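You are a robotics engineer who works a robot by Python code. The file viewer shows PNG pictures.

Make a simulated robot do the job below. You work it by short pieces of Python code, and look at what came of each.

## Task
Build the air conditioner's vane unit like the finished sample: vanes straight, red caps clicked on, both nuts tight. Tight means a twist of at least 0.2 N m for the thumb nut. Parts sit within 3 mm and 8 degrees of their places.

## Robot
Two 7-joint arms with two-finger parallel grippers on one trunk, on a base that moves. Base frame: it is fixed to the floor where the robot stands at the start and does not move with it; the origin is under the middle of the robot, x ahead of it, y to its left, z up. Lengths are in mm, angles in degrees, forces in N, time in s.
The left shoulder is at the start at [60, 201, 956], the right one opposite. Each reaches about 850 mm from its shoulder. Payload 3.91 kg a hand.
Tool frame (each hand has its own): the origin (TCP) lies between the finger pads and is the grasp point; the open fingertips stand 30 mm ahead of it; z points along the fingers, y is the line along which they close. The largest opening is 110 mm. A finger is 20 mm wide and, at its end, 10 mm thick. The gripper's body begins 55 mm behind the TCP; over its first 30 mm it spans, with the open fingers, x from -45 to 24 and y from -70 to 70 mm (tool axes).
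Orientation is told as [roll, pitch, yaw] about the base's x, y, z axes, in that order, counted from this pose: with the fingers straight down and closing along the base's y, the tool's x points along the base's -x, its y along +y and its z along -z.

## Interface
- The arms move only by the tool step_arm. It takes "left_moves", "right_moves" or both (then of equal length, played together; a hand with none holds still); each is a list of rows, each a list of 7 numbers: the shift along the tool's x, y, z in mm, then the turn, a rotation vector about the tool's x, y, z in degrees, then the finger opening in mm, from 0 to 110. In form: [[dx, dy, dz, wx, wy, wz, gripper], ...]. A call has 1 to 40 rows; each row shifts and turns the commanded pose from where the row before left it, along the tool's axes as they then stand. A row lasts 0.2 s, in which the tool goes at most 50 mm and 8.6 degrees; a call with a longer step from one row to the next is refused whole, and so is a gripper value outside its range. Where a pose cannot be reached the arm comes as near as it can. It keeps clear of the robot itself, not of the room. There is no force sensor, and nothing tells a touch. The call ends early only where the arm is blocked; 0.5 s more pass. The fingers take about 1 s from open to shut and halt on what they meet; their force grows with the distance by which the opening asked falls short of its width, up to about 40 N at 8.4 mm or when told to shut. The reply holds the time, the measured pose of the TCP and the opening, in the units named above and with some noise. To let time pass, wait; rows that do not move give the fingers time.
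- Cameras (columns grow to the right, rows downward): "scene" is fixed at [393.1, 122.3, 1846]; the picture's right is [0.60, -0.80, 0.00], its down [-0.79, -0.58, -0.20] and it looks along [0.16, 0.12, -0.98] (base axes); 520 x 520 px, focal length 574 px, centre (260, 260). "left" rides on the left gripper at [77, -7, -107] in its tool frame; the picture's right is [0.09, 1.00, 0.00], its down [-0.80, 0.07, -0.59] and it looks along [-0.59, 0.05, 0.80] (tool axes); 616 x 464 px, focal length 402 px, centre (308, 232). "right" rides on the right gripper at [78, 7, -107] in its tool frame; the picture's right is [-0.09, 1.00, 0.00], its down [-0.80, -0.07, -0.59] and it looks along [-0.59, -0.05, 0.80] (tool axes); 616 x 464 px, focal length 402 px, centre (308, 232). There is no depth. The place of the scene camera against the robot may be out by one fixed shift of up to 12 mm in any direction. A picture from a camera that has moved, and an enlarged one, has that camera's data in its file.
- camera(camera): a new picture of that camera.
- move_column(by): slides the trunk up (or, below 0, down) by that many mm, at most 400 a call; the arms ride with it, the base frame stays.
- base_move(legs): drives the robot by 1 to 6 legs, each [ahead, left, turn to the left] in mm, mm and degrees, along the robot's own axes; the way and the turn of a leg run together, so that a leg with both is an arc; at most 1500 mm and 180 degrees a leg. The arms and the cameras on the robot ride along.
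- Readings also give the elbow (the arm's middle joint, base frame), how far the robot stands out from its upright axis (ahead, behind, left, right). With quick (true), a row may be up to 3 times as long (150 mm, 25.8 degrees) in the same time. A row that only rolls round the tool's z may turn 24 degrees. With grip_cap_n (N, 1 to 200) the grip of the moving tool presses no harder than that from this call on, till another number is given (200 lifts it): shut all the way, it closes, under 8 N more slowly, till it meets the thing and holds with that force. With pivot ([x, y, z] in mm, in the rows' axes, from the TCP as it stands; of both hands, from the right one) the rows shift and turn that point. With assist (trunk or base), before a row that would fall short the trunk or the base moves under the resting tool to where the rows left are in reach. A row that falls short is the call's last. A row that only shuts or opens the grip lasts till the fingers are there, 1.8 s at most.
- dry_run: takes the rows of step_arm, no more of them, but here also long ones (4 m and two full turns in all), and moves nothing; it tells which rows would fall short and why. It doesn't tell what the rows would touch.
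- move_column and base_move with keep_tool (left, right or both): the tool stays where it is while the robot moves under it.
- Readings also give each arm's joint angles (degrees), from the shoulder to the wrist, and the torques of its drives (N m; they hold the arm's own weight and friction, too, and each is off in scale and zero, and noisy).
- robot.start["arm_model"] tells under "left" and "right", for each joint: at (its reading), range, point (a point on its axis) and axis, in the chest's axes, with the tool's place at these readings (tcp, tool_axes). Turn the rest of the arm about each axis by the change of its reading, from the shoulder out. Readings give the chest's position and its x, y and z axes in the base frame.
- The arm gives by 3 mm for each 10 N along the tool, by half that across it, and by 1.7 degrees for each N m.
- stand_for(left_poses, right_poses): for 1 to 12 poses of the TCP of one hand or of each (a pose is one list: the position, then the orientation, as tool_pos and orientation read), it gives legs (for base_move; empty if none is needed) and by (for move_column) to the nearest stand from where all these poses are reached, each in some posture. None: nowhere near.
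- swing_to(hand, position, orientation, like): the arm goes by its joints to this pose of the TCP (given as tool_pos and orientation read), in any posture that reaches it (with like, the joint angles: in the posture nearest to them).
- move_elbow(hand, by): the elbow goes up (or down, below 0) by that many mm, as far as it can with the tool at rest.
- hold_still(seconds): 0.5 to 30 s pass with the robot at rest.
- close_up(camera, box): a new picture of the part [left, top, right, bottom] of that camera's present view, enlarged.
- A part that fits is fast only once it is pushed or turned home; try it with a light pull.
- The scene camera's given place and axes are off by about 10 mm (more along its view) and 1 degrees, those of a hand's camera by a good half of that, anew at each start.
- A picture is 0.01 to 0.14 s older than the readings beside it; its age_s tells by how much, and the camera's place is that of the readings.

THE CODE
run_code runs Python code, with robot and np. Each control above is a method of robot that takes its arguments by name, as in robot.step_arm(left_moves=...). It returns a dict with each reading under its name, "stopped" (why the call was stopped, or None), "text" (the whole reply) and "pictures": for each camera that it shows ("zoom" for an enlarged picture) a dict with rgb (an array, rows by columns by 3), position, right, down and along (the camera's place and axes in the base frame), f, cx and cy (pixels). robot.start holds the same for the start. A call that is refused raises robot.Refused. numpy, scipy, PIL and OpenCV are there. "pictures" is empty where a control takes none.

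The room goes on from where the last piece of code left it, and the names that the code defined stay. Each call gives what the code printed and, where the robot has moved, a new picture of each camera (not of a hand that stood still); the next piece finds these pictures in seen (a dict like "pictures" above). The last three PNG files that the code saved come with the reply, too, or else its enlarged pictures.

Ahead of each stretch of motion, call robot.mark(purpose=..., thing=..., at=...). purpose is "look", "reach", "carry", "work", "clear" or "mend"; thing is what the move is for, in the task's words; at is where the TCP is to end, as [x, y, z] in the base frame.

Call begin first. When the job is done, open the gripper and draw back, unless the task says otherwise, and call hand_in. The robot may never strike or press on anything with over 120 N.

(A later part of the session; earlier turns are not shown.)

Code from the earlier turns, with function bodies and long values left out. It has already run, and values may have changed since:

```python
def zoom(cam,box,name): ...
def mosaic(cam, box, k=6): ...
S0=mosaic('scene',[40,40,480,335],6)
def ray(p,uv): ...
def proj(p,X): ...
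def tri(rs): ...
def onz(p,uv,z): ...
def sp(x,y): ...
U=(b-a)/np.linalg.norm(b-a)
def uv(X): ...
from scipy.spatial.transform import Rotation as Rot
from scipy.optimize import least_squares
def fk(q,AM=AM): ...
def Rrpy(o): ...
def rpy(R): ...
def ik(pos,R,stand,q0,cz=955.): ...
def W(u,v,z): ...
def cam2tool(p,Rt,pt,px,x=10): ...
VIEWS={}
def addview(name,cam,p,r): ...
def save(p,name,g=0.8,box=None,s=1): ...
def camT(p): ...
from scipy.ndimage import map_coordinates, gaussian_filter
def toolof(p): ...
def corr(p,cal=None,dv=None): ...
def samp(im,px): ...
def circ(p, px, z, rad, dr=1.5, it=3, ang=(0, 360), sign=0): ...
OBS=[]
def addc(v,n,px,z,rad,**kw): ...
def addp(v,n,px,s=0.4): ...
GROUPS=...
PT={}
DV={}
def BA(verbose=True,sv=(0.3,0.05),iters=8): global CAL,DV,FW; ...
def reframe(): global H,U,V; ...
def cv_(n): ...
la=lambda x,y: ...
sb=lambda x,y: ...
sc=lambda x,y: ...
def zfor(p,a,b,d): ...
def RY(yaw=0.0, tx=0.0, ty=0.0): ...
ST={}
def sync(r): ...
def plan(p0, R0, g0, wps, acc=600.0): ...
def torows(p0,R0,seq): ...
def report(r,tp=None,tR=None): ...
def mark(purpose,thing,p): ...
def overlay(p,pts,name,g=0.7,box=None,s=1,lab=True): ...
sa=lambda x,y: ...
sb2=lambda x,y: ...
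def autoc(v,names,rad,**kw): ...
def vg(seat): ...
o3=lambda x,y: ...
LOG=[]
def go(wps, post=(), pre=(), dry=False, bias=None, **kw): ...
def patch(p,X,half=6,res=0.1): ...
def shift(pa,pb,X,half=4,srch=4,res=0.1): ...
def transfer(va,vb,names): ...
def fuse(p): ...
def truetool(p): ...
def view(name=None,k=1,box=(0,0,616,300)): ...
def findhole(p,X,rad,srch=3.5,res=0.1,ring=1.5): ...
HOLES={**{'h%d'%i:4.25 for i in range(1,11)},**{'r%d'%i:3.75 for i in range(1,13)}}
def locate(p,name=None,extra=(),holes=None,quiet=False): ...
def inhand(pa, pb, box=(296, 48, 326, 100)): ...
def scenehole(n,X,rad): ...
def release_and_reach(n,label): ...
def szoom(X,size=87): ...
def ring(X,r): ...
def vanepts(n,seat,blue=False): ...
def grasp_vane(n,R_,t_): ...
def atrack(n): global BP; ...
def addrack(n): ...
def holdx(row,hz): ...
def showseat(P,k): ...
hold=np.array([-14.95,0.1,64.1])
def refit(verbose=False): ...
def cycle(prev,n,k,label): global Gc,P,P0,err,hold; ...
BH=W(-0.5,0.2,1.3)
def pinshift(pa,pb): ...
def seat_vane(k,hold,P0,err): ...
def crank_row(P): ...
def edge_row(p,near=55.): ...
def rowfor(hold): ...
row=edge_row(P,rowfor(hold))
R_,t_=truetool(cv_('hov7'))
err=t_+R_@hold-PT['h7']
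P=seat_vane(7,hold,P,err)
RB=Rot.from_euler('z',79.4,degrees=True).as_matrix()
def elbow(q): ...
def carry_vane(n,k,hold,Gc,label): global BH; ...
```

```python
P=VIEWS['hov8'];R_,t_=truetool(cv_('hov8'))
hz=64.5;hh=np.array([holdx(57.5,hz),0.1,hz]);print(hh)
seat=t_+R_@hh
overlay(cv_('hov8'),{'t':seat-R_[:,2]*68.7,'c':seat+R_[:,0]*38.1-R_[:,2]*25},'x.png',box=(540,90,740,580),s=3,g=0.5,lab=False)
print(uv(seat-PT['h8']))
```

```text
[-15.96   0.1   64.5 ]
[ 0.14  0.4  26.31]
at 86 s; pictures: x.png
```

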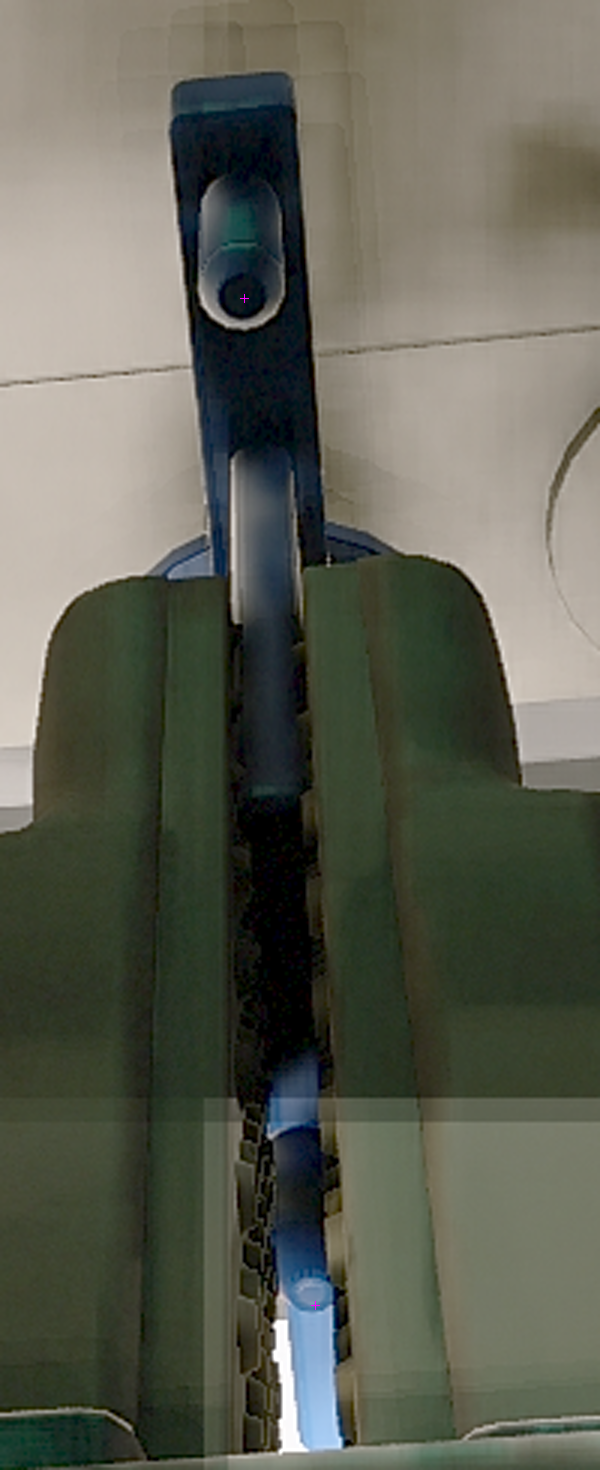

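```python
hold=np.array([-15.85,0.1,64.9]);err=t_+R_@hold-PT['h8']
P=seat_vane(8,hold,P,err)
def carry_vane(n,k,hold,Gc,label):
    global BH
    h=PT['h%d'%k];c0=ST['cc'].copy();end=h-RY()@hold
    mark('carry','%s into hole %d'%(label,k),end)
    hover=end+[0,0,27]-BH;u0,v0,z0=uv(c0);uh,vh,zh=uv(hover);zt=z0+110
    w=[dict(p=c0+[0,0,16],v=60),dict(p=W(u0,v0,zt),R=RY(),b=25),dict(p=W(uh,vh,zt),b=22),dict(p=hover,v=140)]
    go(w)
    HOLES.pop('h%d'%k,None)
    P=view(k=2);R_,t_=locate(P,'hov%d'%k);BH=0.5*BH+0.5*(t_-ST['cc'])
    row=edge_row(P,rowfor(hold)+1);hx=holdx(row,hold[2]);print('row',round(row,1),'hold x',round(hx,2),'was',round(hold[0],2),crank_row(P))
    assert abs(hx-hold[0])<1.4,'check the hold'
    hold[0]=0.8*hx+0.2*hold[0]
    err=t_+R_@hold-h;print('seat-hole',uv(err))
    assert np.linalg.norm(err[:2])<4,'check'
    return P,err
BP=W(0.4,-0.5,0.8)
cycle('A3','A4',9,'white vane')
for l in LOG[-10:]:print(uv(l['p']).round(),elbow(l['q']).round())
```

```text
t=86.7 (4 rows, 1.1s) at [ 75.24 560.25 882.48] rpy=[ 0.1   0.   -0.14] gap=2.8 | meas-cmd [-0.36 -0.59  0.08] [-0.    0.1  -0.14]
    q [-23.2, -3.9, -38.1, 126.4, -27.0, 54.4, 45.2] tq [-0.92, -0.94, 1.87, -3.73, -0.11, 0.1, 0.03] chest z 955.9
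loc h9:0.2 h10:0.2 
    true [ 75.1  560.5  882.21] [-0.    0.05 -0.13] true-cmd [-0.51 -0.34 -0.2 ] [-0.05 -0.   -0.13]
seated [-0.03  0.22  0.2 ] (array([0., 0.]), 0.92)
kA3 [353.55 580.96 812.46] 4.78 0.04
t=87.5 (1 rows, 0.8s) at [ 75.52 559.59 880.96] rpy=[ 0.    0.03 -0.07] gap=13.7 | meas-cmd [-0.09 -1.25 -1.45] [-0.03  0.   -0.07]
    q [-23.1, -3.8, -38.2, 126.4, -27.0, 54.3, 45.0] tq [-0.9, -0.77, 1.85, -3.42, -0.05, 0.02, 0.04] chest z 955.8
t=90.7 (14 rows, 3.2s) at [401.06 565.98 874.01] rpy=[ 0.16  0.2  -0.21] gap=15.7 | meas-cmd [ 1.06 -0.48 -1.65] [-0.2   0.16 -0.21]
    q [-20.5, -44.1, -70.3, 108.6, -55.9, 76.4, 4.0] tq [3.08, 6.89, 5.02, -2.3, -0.07, -0.04, 0.05] chest z 955.4
loc kA2:0.3 kA3:0.4 
    true [401.75 566.21 875.7 ] [ 0.08  0.17 -0.17] true-cmd [ 1.75 -0.24  0.04] [-0.17  0.08 -0.17]
seat in tool [-14.93   1.31  63.2 ]
t=91.4 (2 rows, 0.7s) at [400.5  565.99 875.33] rpy=[ 0.11  0.19 -0.09] gap=3.1 | meas-cmd [ 1.81 -0.47 -0.33] [-0.19  0.11 -0.09]
    q [-20.4, -44.0, -70.0, 108.9, -55.7, 76.3, 4.2] tq [2.49, 6.92, 4.76, -2.69, -0.06, 0.05, 0.02] chest z 955.4
t=94.8 (15 rows, 3.4s) at [111.42 560.96 908.44] rpy=[ 0.13  0.11 -0.07] gap=3.0 | meas-cmd [-0.27 -0.49  0.37] [-0.11  0.13 -0.07]
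    q [-14.3, -11.6, -31.7, 125.0, -28.6, 62.0, 40.6] tq [-0.31, -1.06, 2.33, -3.78, -0.09, 0.04, 0.05] chest z 956.0
loc h10:0.5 r6:0.4 r7:0.2 r8:0.4 r12:0.9 kA1:0.9 
    true [111.24 561.21 908.35] [ 0.02  0.22 -0.11] true-cmd [-0.45 -0.23  0.29] [-0.22  0.02 -0.11]
row 57.9 hold x -15.76 was -14.93 (np.float64(57.95), 0.42)
seat-hole [ 0.01  0.5  27.7 ]
t=96.0 (4 rows, 1.2s) at [112.29 561.59 880.3 ] rpy=[ 0.19  0.06 -0.06] gap=3.0 | meas-cmd [0.62 0.64 0.74] [-0.06  0.19 -0.06]
    q [-13.0, -8.0, -34.4, 127.8, -28.4, 54.6, 39.0] tq [-0.02, -0.75, 1.75, -3.05, -0.25, 0.22, 0.07] chest z 956.1
loc h10:0.2 kA1:0.3 
    true [111.48 560.82 880.84] [ 0.16  0.16 -0.02] true-cmd [-0.2  -0.13  1.28] [-0.16  0.16 -0.02]
seated [0.07 0.17 0.21] (array([0., 0.]), 0.85)
[ 39. 562. 878.] [ 220.  393. 1276.]
[351. 566. 877.] [ 434.  268. 1140.]
[354. 566. 877.] [ 434.  268. 1139.]
[ 75. 561. 908.] [ 276.  371. 1264.]
[ 75. 560. 882.] [ 257.  379. 1269.]
[ 76. 560. 881.] [ 256.  379. 1270.]
[401. 566. 874.] [ 422.  263. 1155.]
[401. 566. 875.] [ 422.  263. 1156.]
[111. 561. 908.] [ 292.  351. 1261.]
[112. 562. 880.] [ 274.  362. 1266.]
at 96 s; pictures: scene, right, seat8.png, seat9.png
```

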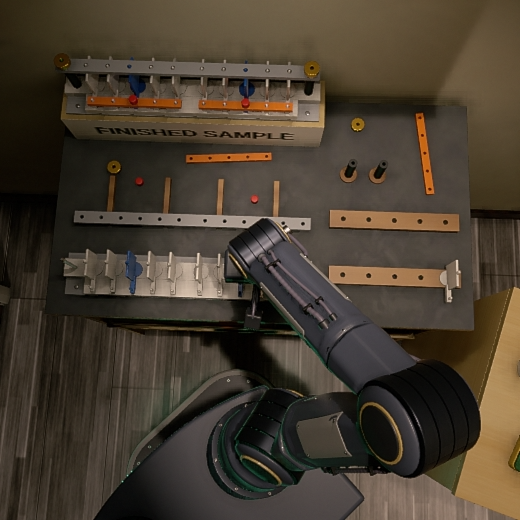

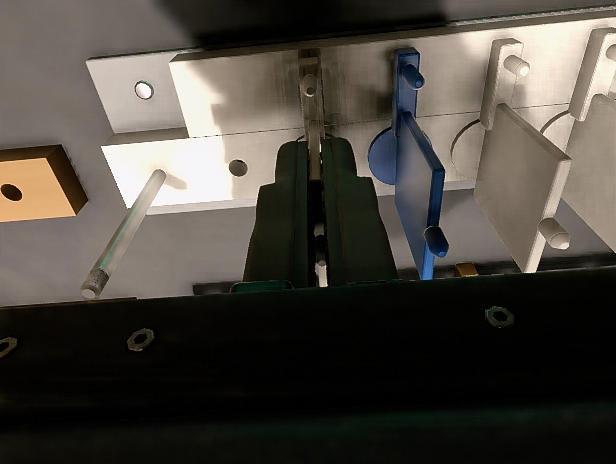

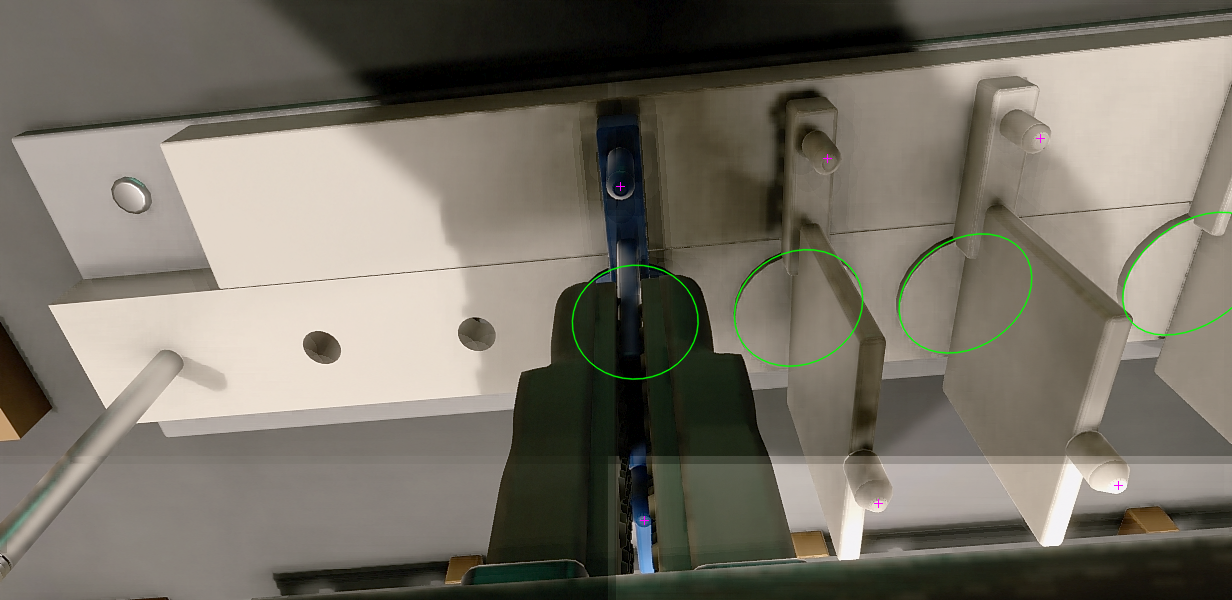

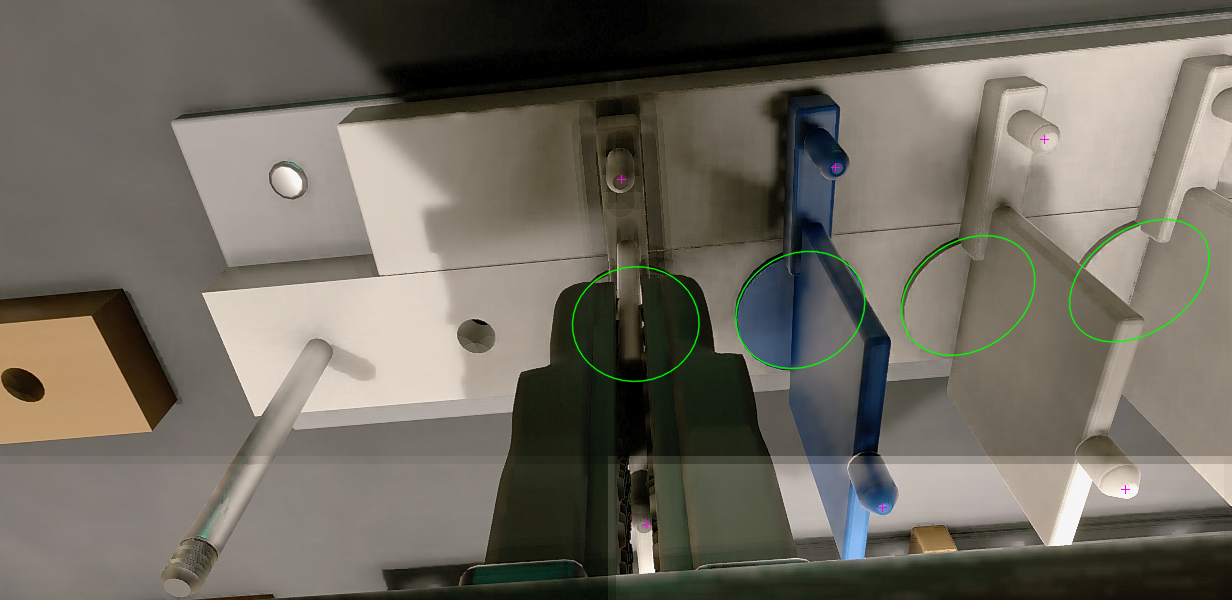

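```python
BP=W(1.3,-0.5,0.3)
cycle('A4','A5',10,'white vane')
addrack('A5')
```

```text
kA4 [400.7  580.99 812.46] 4.79 0.03
t=96.7 (1 rows, 0.7s) at [112.61 560.36 879.85] rpy=[-0.43  0.23 -0.17] gap=14.1 | meas-cmd [ 0.94 -0.59  0.29] [-0.23 -0.43 -0.17]
    q [-13.0, -7.7, -34.3, 127.8, -28.7, 54.8, 39.4] tq [-0.7, -0.8, 2.22, -3.46, -0.11, 0.07, 0.06] chest z 956.0
t=100.1 (14 rows, 3.4s) at [446.83 565.17 875.78] rpy=[ 0.06 -0.07 -0.16] gap=15.4 | meas-cmd [ 0.59 -1.14 -0.37] [ 0.07  0.06 -0.16]
    q [-19.0, -41.5, -76.5, 101.9, -52.4, 73.8, -6.6] tq [3.06, 7.47, 4.78, -2.97, -0.04, 0.09, 0.0] chest z 955.3
loc kA3:0.4 kA4:0.4 
    true [447.66 564.23 876.82] [ 0.06 -0.04 -0.18] true-cmd [ 1.42 -2.08  0.66] [ 0.04  0.06 -0.18]
seat in tool [-16.54   0.1   64.37]
t=100.9 (1 rows, 0.8s) at [447.16 564.94 876.18] rpy=[ 0.11 -0.07 -0.07] gap=3.0 | meas-cmd [ 0.92 -1.38  0.03] [ 0.07  0.11 -0.07]
    q [-19.3, -41.5, -76.8, 101.8, -52.4, 73.8, -6.6] tq [2.78, 7.24, 4.76, -2.67, -0.08, 0.03, 0.02] chest z 955.3
t=104.5 (16 rows, 3.6s) at [148.1  558.69 909.12] rpy=[ 0.11 -0.03 -0.16] gap=2.7 | meas-cmd [ 0.4  -1.11  0.26] [ 0.03  0.11 -0.16]
    q [-5.3, -15.7, -29.5, 125.9, -29.4, 62.4, 33.6] tq [0.11, -0.93, 2.31, -3.7, -0.13, 0.07, 0.03] chest z 955.7
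loc r7:0.2 r8:0.2 r9:0.5 kA1:0.6 kA2:0.2 
    true [148.09 559.11 909.14] [ 0.05 -0.   -0.1 ] true-cmd [ 0.38 -0.69  0.28] [ 0.    0.05 -0.1 ]
row 59.6 hold x -16.74 was -16.54 (np.float64(59.7), 0.44)
seat-hole [ 0.81 -0.25 27.37]
t=105.6 (4 rows, 1.1s) at [146.87 558.74 880.2 ] rpy=[ 0.07 -0.   -0.05] gap=2.7 | meas-cmd [-0.02 -1.3  -0.49] [ 0.    0.07 -0.05]
    q [-4.5, -11.6, -32.5, 128.6, -29.4, 55.0, 32.5] tq [0.1, -1.64, 2.16, -3.29, -0.12, 0.01, 0.06] chest z 955.7
loc kA1:0.1 
    true [146.96 559.95 880.92] [ 0.07 -0.04 -0.13] true-cmd [ 0.06 -0.09  0.23] [ 0.04  0.07 -0.13]
seated [-0.33  0.64 -0.83] (array([0., 0.]), 0.83)
kA5 [447.82 580.95 812.46] 4.78 0.04
at 106 s; pictures: scene, right, seat10.png
```

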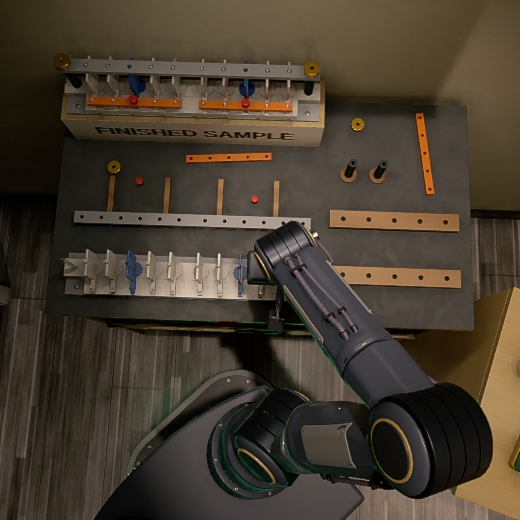

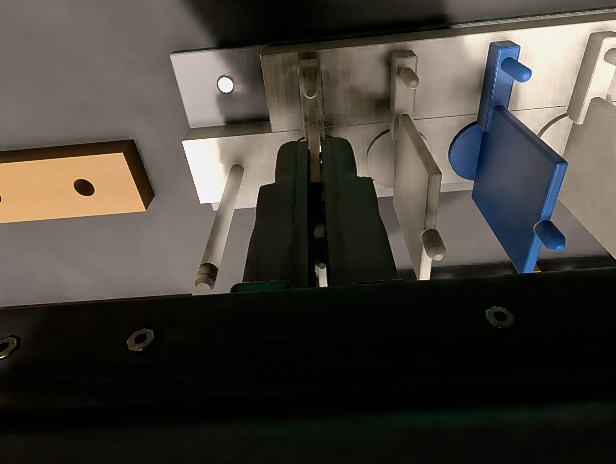

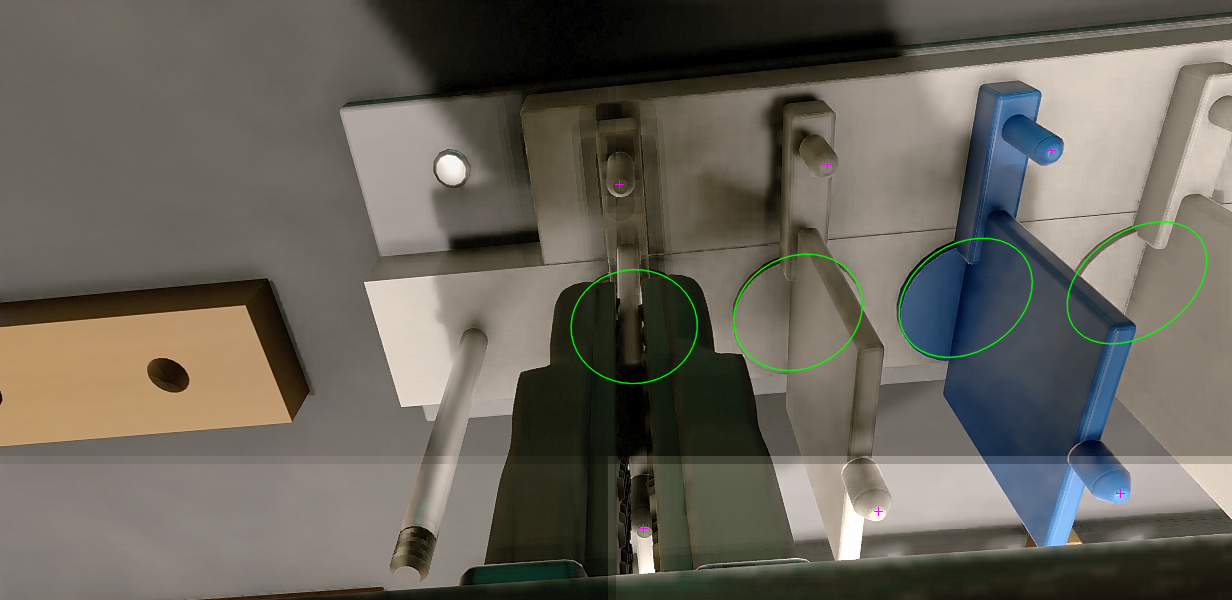

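```python
refit(True)
S=corr(VIEWS['S0'])
for n,top,bot in (('sp1',(1664,654),(1640,715)),('sp2',(1828,659),(1794,720))):
    q,rr,e,X=circ(S,sp(*bot),799,16,dr=2,ang=(150,390));print(n,'holder',uv(X),rr,e)
    for z in (855,858.5,862):
        q,rr,e,X=circ(S,sp(*top),z,3.5,sign=1);q2,r2,e2,X2=circ(S,sp(*top),z,8,dr=1,ang=(200,340),sign=-1);print('  ',uv(X),round(rr,2),round(r2,2))
save(S0,'a.png',0.55,box=(1760,680,2140,900),s=3.5)
save(S0,'b.png',0.7,box=(370,690,660,910),s=4)
```

```text
scene [-0.68 -5.05  9.12 -0.19 -0.5  -0.42] +- [2.07 3.06 0.82 0.17 0.11 0.04]
left [-0.65  0.93 -4.58 -0.14  0.3  -0.14] +- [0.94 1.14 0.89 0.15 0.13 0.11]
right [-3.16  4.21 13.16 -0.36  0.08  0.21] +- [0.13 0.42 0.49 0.11 0.04 0.04]
finger [ 9.7  30.01] [-0.3  -0.42  0.21  0.84 -0.    0.04  0.27 -0.53  2.68 -0.47 -2.79  0.83]
L0 rms 0.44 [ 0.01 -0.01  0.02  0.   -0.    0.01] []
R1 rms 0.25 [ 0.64 -0.32 -0.3  -0.01 -0.03 -0.08] []
R2 rms 0.57 [-0.24  0.06  0.08  0.04  0.02 -0.08] []
R3 rms 0.33 [-0.08  0.14  0.58  0.    0.03  0.01] []
R4 rms 0.32 [ 0.53  0.12 -0.83  0.05  0.03  0.01] []
R5 rms 0.22 [-0.24 -0.18 -0.63  0.02  0.02  0.04] []
R6 rms 0.2 [-0.21 -0.11 -0.08  0.01  0.02 -0.03] []
S0 rms 0.3 None []
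hov10 rms 0.25 [ 0.53  0.17 -0.46 -0.01 -0.01  0.08] []
hov2 rms 0.14 [-0.23 -0.04 -0.09 -0.03  0.05 -0.01] []
hov3 rms 0.18 [-1.11 -0.95  0.45 -0.06 -0.    0.  ] []
hov4 rms 0.15 [ 0.11  0.04 -0.2   0.03 -0.02 -0.08] []
hov5 rms 0.18 [ 0.03  0.57  0.17  0.   -0.01  0.02] []
hov6 rms 0.18 [ 0.67  0.42  0.39  0.03 -0.03 -0.06] []
hov7 rms 0.24 [-0.59 -0.02 -0.03 -0.04 -0.03  0.08] []
hov8 rms 0.18 [ 0.    0.06 -0.08  0.01  0.01  0.02] []
hov9 rms 0.11 [-0.16  0.09 -0.29 -0.01  0.03  0.01] []
pickA2 rms 0.09 [-0.58 -0.02 -0.15 -0.01  0.03  0.02] []
pickA3 rms 0.32 [-0.01 -0.38  0.3   0.    0.01 -0.01] []
pickA4 rms 0.1 [ 0.21  0.24  0.33  0.02 -0.01  0.  ] []
pickA5 rms 0.08 [-0.13  0.04  0.04  0.    0.    0.01] []
pickB2 rms 0.11 [-0.09 -0.6  -0.33 -0.04  0.01 -0.01] []
pickB3 rms 0.11 [ 0.09 -0.75 -0.34 -0.05  0.   -0.02] []
pickB4 rms 0.05 [ 0.19  0.14  0.07  0.01 -0.01 -0.01] []
pickB5 rms 0.04 [-0.04 -0.01  0.02  0.    0.   -0.  ] []
seat10 rms 0.07 [ 0.3   0.29  0.17  0.01 -0.02  0.02] []
seat2 rms 0.36 [ 0.05  0.21  0.62 -0.02 -0.04  0.04] []
seat3 rms 0.35 [-0.53 -0.3   0.78 -0.05 -0.02  0.  ] []
seat4 rms 0.37 [ 1.05  0.35  0.    0.05 -0.03 -0.03] []
seat5 rms 0.2 [-0.06  0.09  0.16 -0.01 -0.01  0.03] []
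seat6 rms 0.15 [ 0.06  0.03 -0.44  0.02  0.02  0.  ] []
seat7 rms 0.16 [-0.    0.4  -0.15  0.03  0.01 -0.01] []
seat8 rms 0.14 [-0.14 -0.14 -0.09 -0.01  0.01  0.01] []
seat9 rms 0.11 [-0.01  0.33  0.29  0.01 -0.01 -0.  ] []
H 34.87626297604208
[array([-188.6,  575.7,  817.3]), array([147.33, 575.7 , 817.31]), array([259.09, 580.55, 881.18]), array([447.23, 685.76, 881.18]), array([234.24, 596.56, 812.24]), array([-224.73,  575.89,  891.74]), array([183.02, 575.7 , 891.74])]
sp1 holder [269.97 777.2  799.  ] 15.77478152616751 0.05680677530418343
   [270.45 778.62 855.  ] 3.41 7.85
   [269.93 777.27 858.5 ] 3.4 7.81
   [269.41 775.92 862.  ] 3.39 7.79
sp2 holder [325.19 777.26 799.  ] 15.80643597309222 0.04400979752102874
   [325.9  778.64 855.  ] 3.42 7.75
   [325.18 777.29 858.5 ] 3.41 7.74
   [324.46 775.94 862.  ] 3.4 7.72
at 106 s; pictures: a.png, b.png
```

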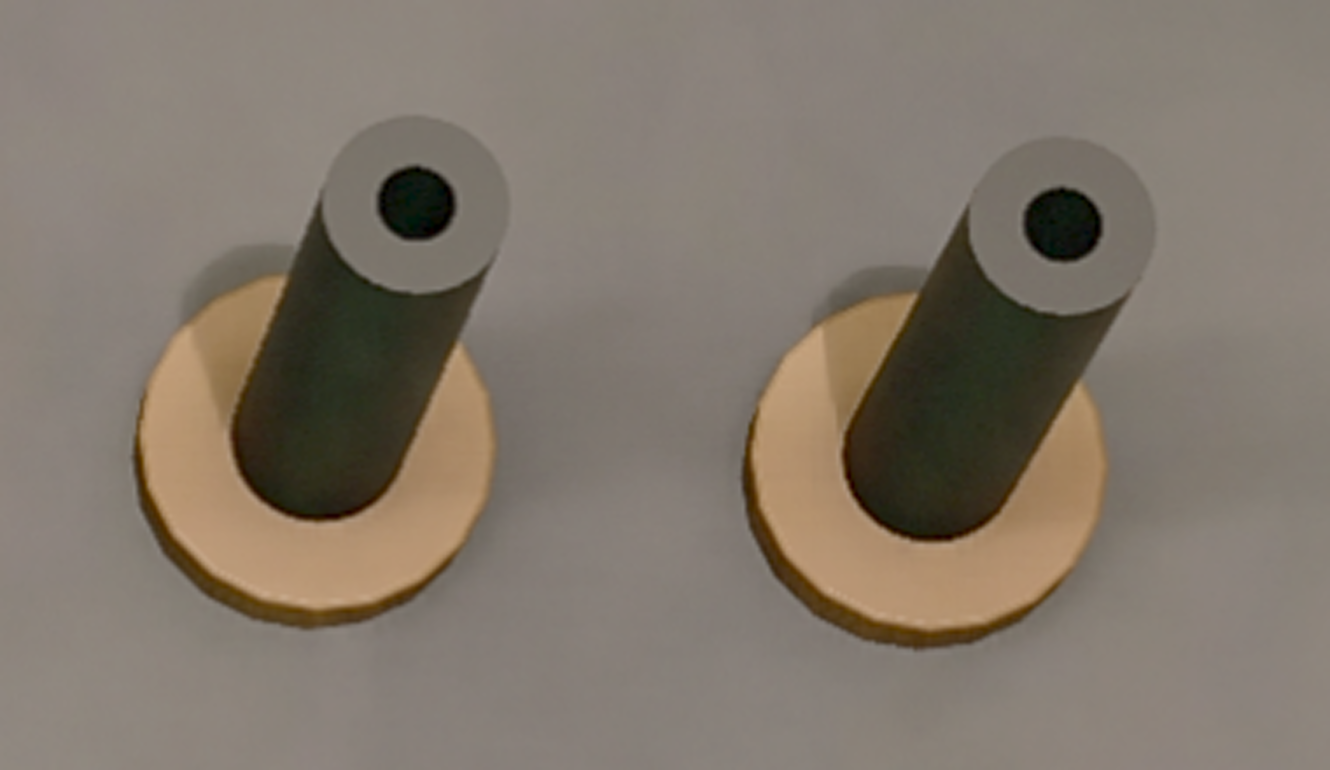

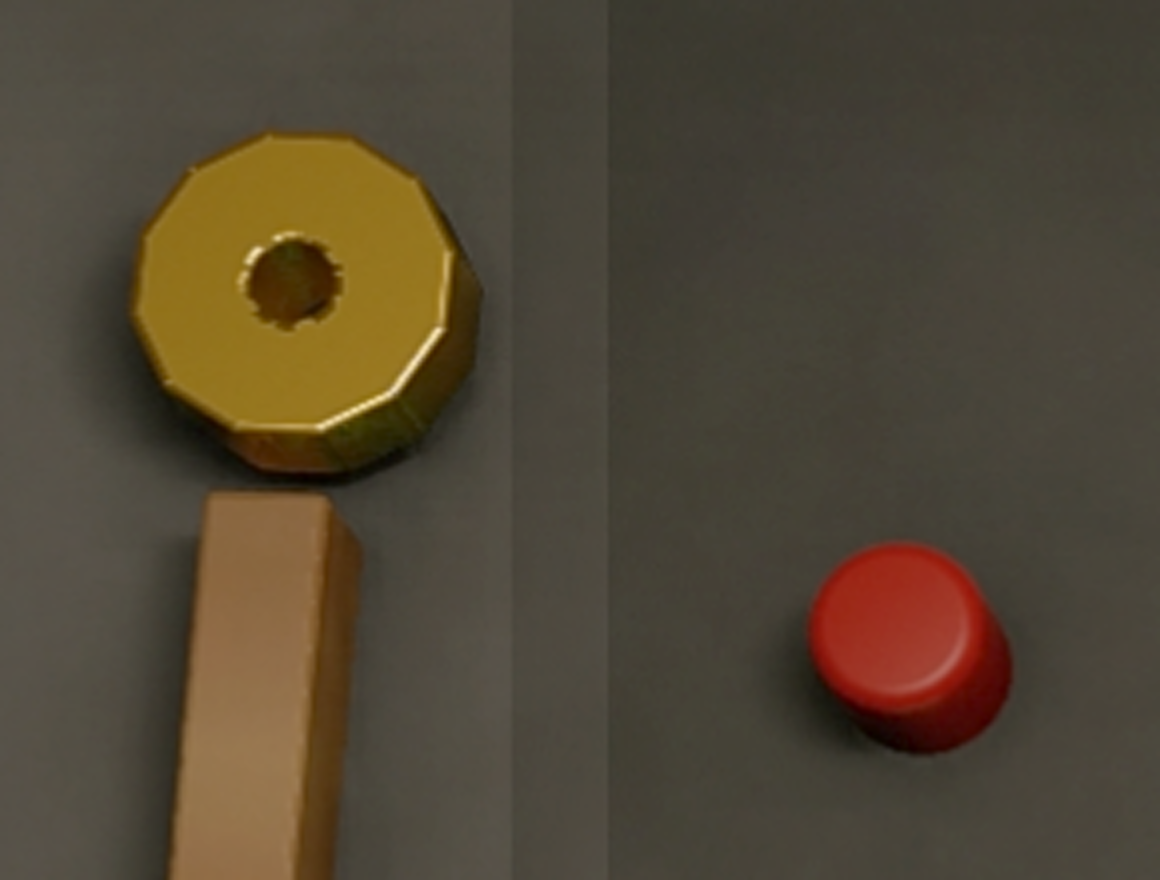

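```python
SPC={'1':W(269.95,777.25,799),'2':W(325.2,777.3,799)};SL=59.5
BP=W(1.0,0,0.3)
g=SPC['1']+[0,0,SL+6];c=ST['cc'].copy()
mark('clear','vane',c+[0,0,52]);go([],post=[14])
mark('reach','black spacer',g);g=g-BP
r=go([dict(p=c+[0,0,58],b=16,g=16),dict(p=np.r_[g[:2],915],R=RY(),g=30,b=18),dict(p=g,v=130)])
P=view(k=4);R_,t_=locate(P)
pc=corr(P,None,P['dv'])
overlay(pc,PT|{'a':ring(SPC['1']+[0,0,SL],7.8),'b':ring(SPC['1'],7.8),'c':ring(SPC['2']+[0,0,SL],7.8),'d':ring(SPC['2'],7.8),'e':ring(SPC['2'],15.8)},'x.png',s=0.8)
```

```text
t=106.4 (1 rows, 0.8s) at [146.9  558.44 879.77] rpy=[ 0.06  0.02 -0.09] gap=14.0 | meas-cmd [-0.26 -1.53 -0.92] [-0.02  0.06 -0.06]
    q [-4.5, -11.5, -32.5, 128.7, -29.4, 54.9, 32.5] tq [-0.35, -1.2, 1.9, -3.46, -0.03, 0.03, -0.01] chest z 955.7
t=109.4 (12 rows, 3.0s) at [270.99 776.76 863.67] rpy=[-0.16 -0.11 -0.13] gap=29.9 | meas-cmd [ 2.04 -0.49 -0.53] [ 0.11 -0.16 -0.13]
    q [23.1, 27.1, -46.2, 80.8, 11.6, 61.5, -22.1] tq [-3.25, -10.12, -0.97, -4.01, -0.14, -0.01, 0.08] chest z 956.2
loc  
    true [270.96 776.6  863.28] [-0.13 -0.05 -0.15] true-cmd [ 2.01 -0.65 -0.92] [ 0.05 -0.13 -0.15]
at 109 s; pictures: scene, right, x.png
```

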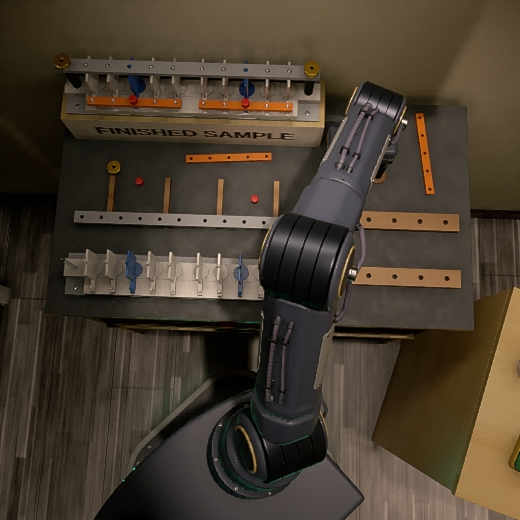

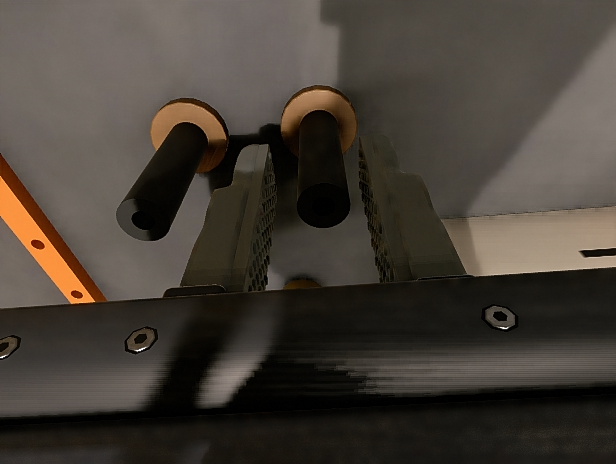

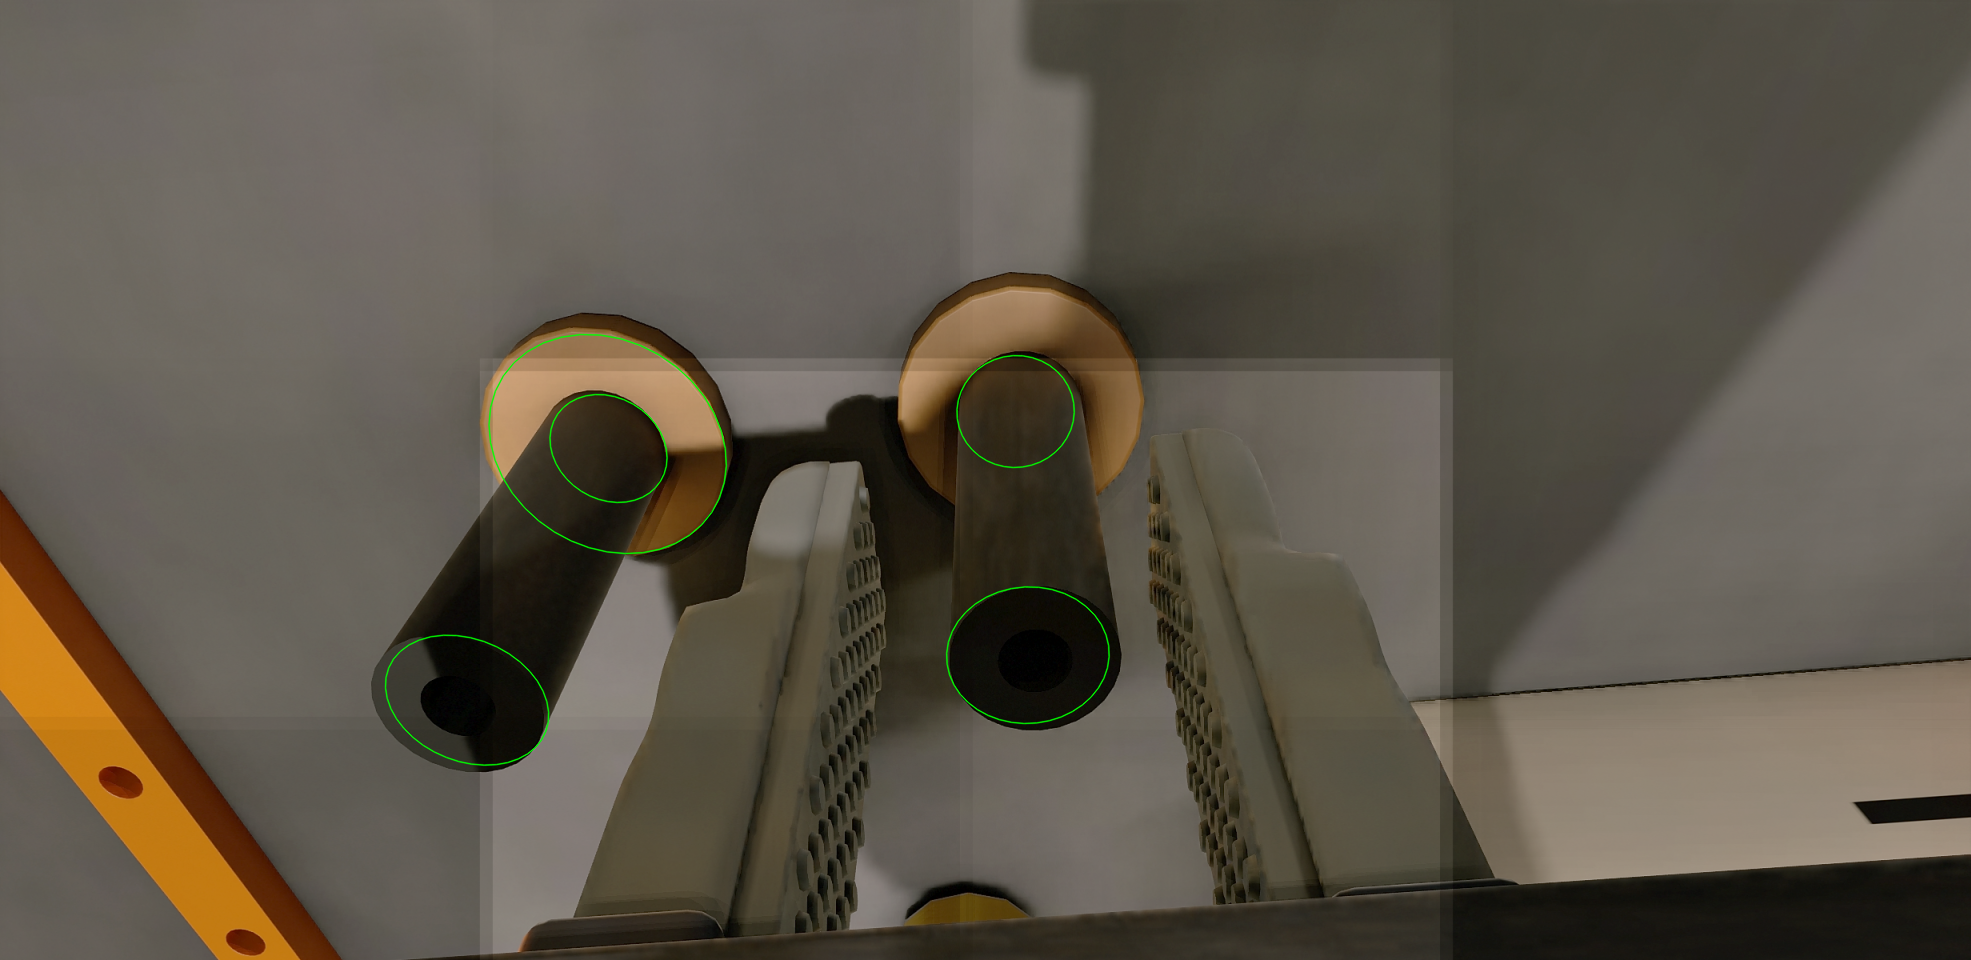

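```python
VIEWS['pickS1']=P;DV['pickS1']=np.zeros(6)
def brighten(p,g=0.5): q=dict(p);q['rgb']=(255*(p['rgb']/255.)**g).astype(np.uint8);return q
pb=brighten(pc);S=corr(VIEWS['S0'])
for n,top,px,hb,hpx in (('sp1',(1664,654),(1035,659),(1640,715),(1021,400)),('sp2',(1828,659),(457,704),(1794,720),(606,442))):
    q,rr,e,X=circ(S,sp(*top),861,3.4,sign=1);OBS.append(('S0',n+'t',q,0.15))
    q2,rr,e,X=circ(pb,np.array(px)/0.8,861,3.4,dr=0.8,sign=1);OBS.append(('pickS1',n+'t',q2,0.2));print(n,uv(X),rr,e,q2*0.8)
    q3,rr,e,X=circ(pb,q2,861,8,dr=0.8,ang=(0,180));print('  outer',uv(X),rr,e)
    q,rr,e,X=circ(S,sp(*hb),800,15.8,dr=1.2,ang=(150,390));OBS.append(('S0',n+'h',q,0.3))
    q2,rr,e,X=circ(pc,np.array(hpx)/0.8,800,16,dr=0.8,ang=(160,380));OBS.append(('pickS1',n+'h',q2,0.5));print(n,'holder',uv(X),rr,e)
for i,q in enumerate([(2072,793),(2059,696),(2046,601),(2032.5,507),(2020,413)]):addc('S0','lb%d'%(i+1),sp(*q),804,3.2,dr=1)
OBS[:]=[o for o in OBS if o[1][:2]!='la']
for i,q in enumerate([(803,630),(903,627),(1004,624),(1104.5,621.5),(1205,618)]):addc('S0','la%d'%(i+1),sp(*q),804,3.2,dr=1)
addc('R1','la2',np.array((121,848)),804,3.2,dr=1);addc('L0','la1',np.array((1729,1034)),804,3.2,dr=1);addc('L0','la4',np.array((1395,1170)),804,3.2,dr=1)
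addc('pickS1','lb3',np.array((120,782))/0.8,804,3.2,dr=1);addc('pickS1','lb4',np.array((245,941))/0.8,804,3.2,dr=1)
GROUPS['spt']=lambda n:n in('sp1t','sp2t');GROUPS['sph']=lambda n:n in('sp1h','sp2h')
refit()
for n in sorted(PT):
    if n[:2] in('sp','la','lb','nu','ca','ta'):print(n,uv(PT[n]))
R_,t_=truetool(cv_('pickS1'));print(uv(t_),DV['pickS1'],'top in tool',R_.T@(PT['sp1t']-t_))
```

```text
sp1 [269.23 776.09 861.  ] 3.5167482412951045 0.0025587165571374637 [1035.36  661.38]
  outer [269.24 776.07 861.  ] 8.056438635976459 0.003004977724219593
sp1 holder [269.23 774.6  800.  ] 15.880538375849678 0.08579585072527074
sp2 [324.89 776.02 861.  ] 3.5099867819408592 0.020253467947117354 [458.18 706.44]
  outer [324.87 775.99 861.  ] 8.076153226702559 0.0006777320434681045
sp2 holder [325.33 776.52 800.  ] 16.167540545943847 0.04183540562710952
S0 lb1 [0.61 0.36] 3.14 0.04
S0 lb2 [0.18 0.76] 3.15 0.04
S0 lb3 [-0.13  0.28] 3.15 0.04
S0 lb4 [ 0.33 -0.05] 3.13 0.04
S0 lb5 [-0.07  1.21] 3.13 0.04
S0 la1 [0.18 0.78] 3.11 0.04
S0 la2 [0.69 0.76] 3.16 0.04
S0 la3 [0.05 0.8 ] 3.14 0.04
S0 la4 [0.02 0.29] 3.14 0.04
S0 la5 [-0.05  0.85] 3.15 0.04
R1 la2 [0.74 0.79] 3.18 0.04
L0 la1 [0.34 0.24] 2.98 0.05
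L0 la4 [0.55 0.51] 2.99 0.07
pickS1 lb3 [1.08 0.83] 3.22 0.0
pickS1 lb4 [0.99 1.86] 3.21 0.01
H 34.874589266203714
[array([-188.6 ,  575.67,  817.31]), array([147.31, 575.67, 817.32]), array([259.06, 580.56, 881.16]), array([447.17, 685.75, 881.16]), array([234.21, 596.53, 812.24]), array([-224.73,  575.89,  891.73]), array([182.99, 575.69, 891.73])]
cap1 [-125.16  745.64  808.25]
cap2 [ 93.96 719.36 808.25]
la1 [-30.23 795.6  805.44]
la2 [  5.67 798.07 805.44]
la3 [ 41.59 800.42 805.44]
la4 [ 77.5  802.8  805.44]
la5 [113.4  805.19 805.44]
lb1 [421.87 750.81 805.41]
lb2 [417.82 786.58 805.41]
lb3 [413.73 822.35 805.41]
lb4 [409.73 858.16 805.41]
lb5 [405.65 893.89 805.41]
nut1 [-174.82  772.53  810.  ]
nut2 [285.69 874.88 810.  ]
sp1h [269.3  774.13 802.87]
sp1t [269.29 775.74 862.48]
sp2h [324.46 775.91 802.87]
sp2t [324.26 775.68 862.48]
tabFL [-280.64  491.53  794.91]
[271.04 777.08 863.49] [ 0.4   0.16  0.17  0.01 -0.03  0.  ] top in tool [1.35 1.75 1.  ]
at 109 s; pictures: none, as the robot has not moved
```

```python
SL=59.6
def ring_in_tool(P,z0,rad,guess=(0,0),ang=(0,360),dr=1.2,sign=0,g=0.5,show=None):
    # circle on a plane normal to the tool's z; returns centre in tool axes and radius
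    pc=brighten(corr(P),g);R_,t_=toolof(P);a=np.radians(np.linspace(ang[0],ang[1],72,endpoint=False));D=np.stack([np.cos(a),np.sin(a),0*a],1)
    c=np.array([guess[0],guess[1],z0],float);im=gaussian_filter(pc['rgb'].astype(np.float32),(1,1,0))
    for i in range(3):
        rr=np.arange(rad-dr,rad+dr,0.03);Q=c+D[:,None,:]*rr[None,:,None]
        v=samp(im,proj(pc,t_+Q@R_.T));gr=np.gradient(gaussian_filter(v,(0,2,0)),axis=1)
        gr=np.linalg.norm(gr,axis=2) if sign==0 else sign*gr.sum(2);Q=Q[np.arange(72),gr.argmax(1)][:,:2]
        full=ang[1]-ang[0]>200
        s=least_squares(lambda t:np.r_[np.linalg.norm(Q-t[:2],axis=1)-t[2],(t[2]-rad)*(0 if full else 30)],[c[0],c[1],rad],loss='cauchy',f_scale=0.08)
        c[:2]=s.x[:2];dr=max(dr*0.6,0.5)
    return c,s.x[2],np.median(abs(s.fun))
def tring(P,c,r_):
    R_,t_=toolof(P);a=np.linspace(0,2*np.pi,50);return t_+(np.array(c)+r_*np.stack([np.cos(a),np.sin(a),0*a],1))@R_.T
go([dict(p=ST['cc']+R_@[1.0,1.6,0],g=22)],post=[0])
Gs=view(k=3,box=(200,60,440,280))
c0=ST['cc'].copy();end=np.r_[PT['st1t'][:2],PT['h1'][2]+SL+1]
mark('carry','spacer onto the left stud',end)
hov=PT['st1t']+[0,0,SL+1+9]-W(-0.6,0,1.2)
zt=hov[2]+12
go([dict(p=c0+[0,0,30],v=70),dict(p=np.r_[c0[:2],zt],R=RY(),b=40),dict(p=np.r_[hov[:2],zt],b=12),dict(p=hov,v=120)])
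P=view(k=4);R_,t_=locate(P)
c,rr,e=ring_in_tool(P,1.0,3.5,sign=1);print('top',c,rr,e)
cb,rr,e=ring_in_tool(P,1.0+SL,8,ang=(-65,65));print('bottom',cb,rr,e)
pc=corr(P,None,P['dv']);Pc=dict(P);
pts=dict(PT)
for j in range(1,6):pts|={k_:v for k_,v in vanepts(str(j),PT['h%d'%j],j in(3,8)).items() if k_[-1]!='d'}
overlay(pc,pts|{'a':ring(t_+R_@c,3.5),'b':ring(t_+R_@cb,8),'s':ring(np.r_[PT['st1t'][:2],PT['h1'][2]],3)},'x.png',s=0.8)
```

```text
t=110.2 (2 rows, 0.8s) at [268.92 775.03 864.11] rpy=[-0.08 -0.   -0.06] gap=14.8 | meas-cmd [ 1.59 -1.23 -0.08] [ 0.   -0.08 -0.06]
    q [22.7, 27.0, -46.3, 81.1, 11.4, 61.4, -21.7] tq [-2.68, -9.72, -1.01, -4.3, -0.07, 0.06, 0.01] chest z 956.2
t=114.9 (18 rows, 4.7s) at [-224.38  576.92  958.48] rpy=[-0.19 -0.12 -0.08] gap=14.7 | meas-cmd [-0.25  1.03 -1.65] [ 0.12 -0.19 -0.08]
    q [-37.2, 36.8, -31.3, 77.4, -1.7, 73.9, 55.8] tq [-4.1, -9.18, 0.2, -4.91, -0.09, 0.12, 0.0] chest z 955.6
loc r3:0.1 r4:0.2 r5:0.0 r6:0.0 r7:0.1 
    true [-224.82  577.29  958.7 ] [-0.18 -0.05 -0.08] true-cmd [-0.69  1.4  -1.43] [ 0.05 -0.18 -0.08]
top [ 0.47 -0.03  1.  ] 3.4753611458421947 0.02438363599179505
bottom [ 0.17 -0.05 60.6 ] 7.999777323133223 0.020513066138291514
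at 115 s; pictures: scene, right, x.png
```

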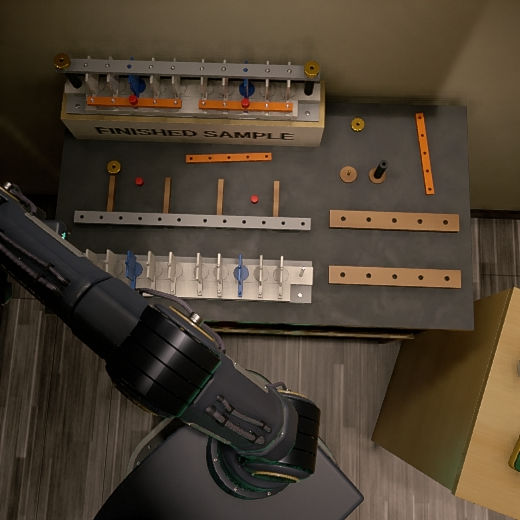

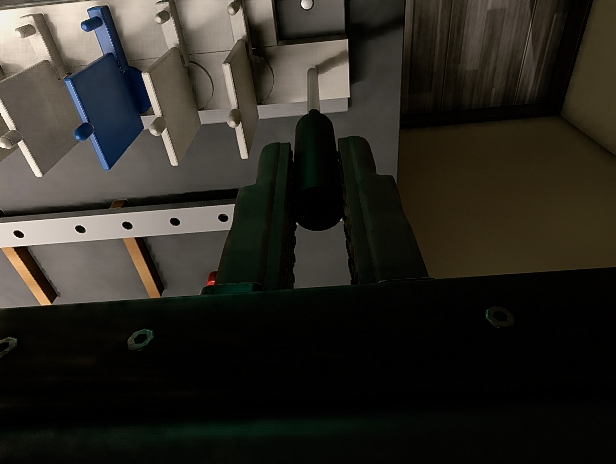

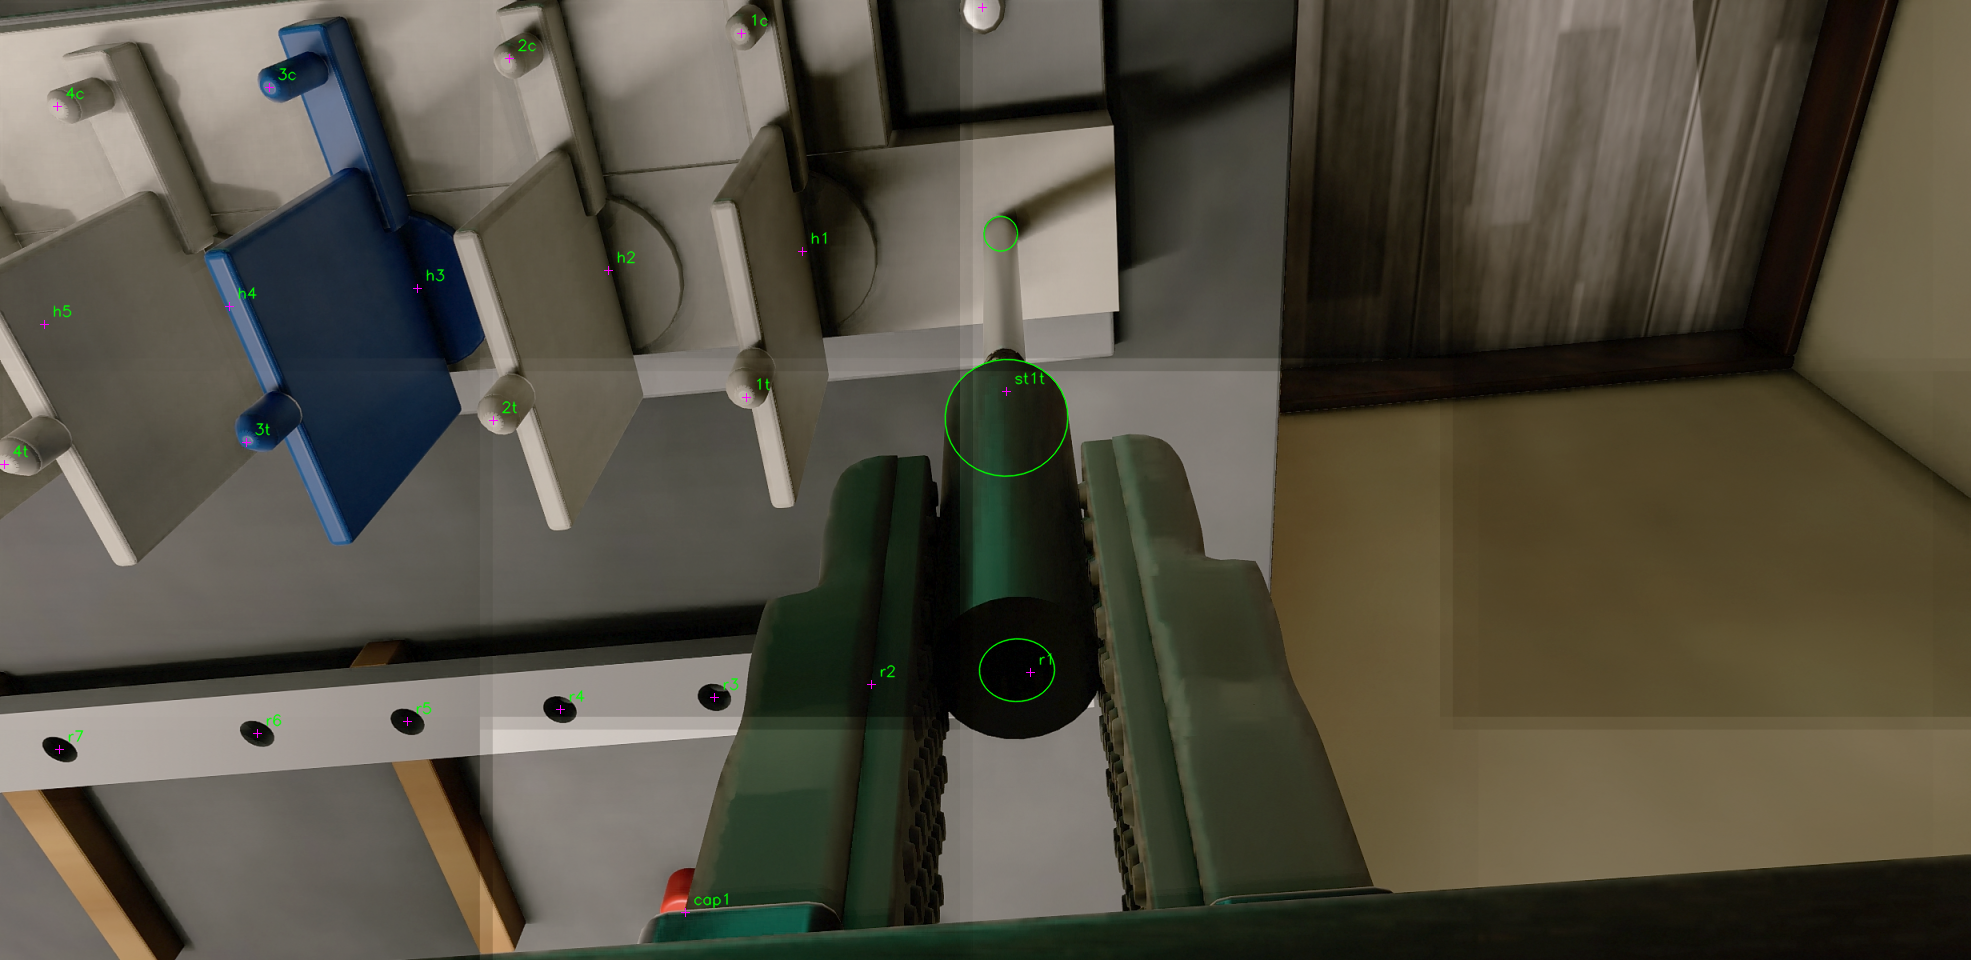

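```python
pitch=(np.linalg.norm(PT['h5']-PT['h1'])+np.linalg.norm(PT['h10']-PT['h6']))/8;print(pitch)
ZB=PT['h1'][2]
STUD={'1':PT['h1']-U*pitch,'2':PT['h10']+U*pitch}
q,rr,e,X=circ(pc,proj(pc,STUD['1']),ZB,3,dr=0.8,ang=(195,345));print('stud foot',uv(X),rr,e,uv(STUD['1']))
bot=t_+R_@cb;print('bottom-stud',uv(bot-STUD['1']-[0,0,74.4]))
overlay(pc,{'b':ring(t_+R_@cb,8),'s':ring(STUD['1'],3),'m':ring(STUD['1']+[0,0,60],3),'t':ring(STUD['1']+[0,0,74.4],2.1)},'x.png',box=(1130,230,1380,620),s=3,g=0.6)
```

```text
35.98896771177279
stud foot [-224.52  575.72  817.31] 2.9155677152546184 0.0020835994657038004 [-224.59  575.67  817.31]
bottom-stud [0.01 1.5  6.38]
at 115 s; pictures: x.png
```

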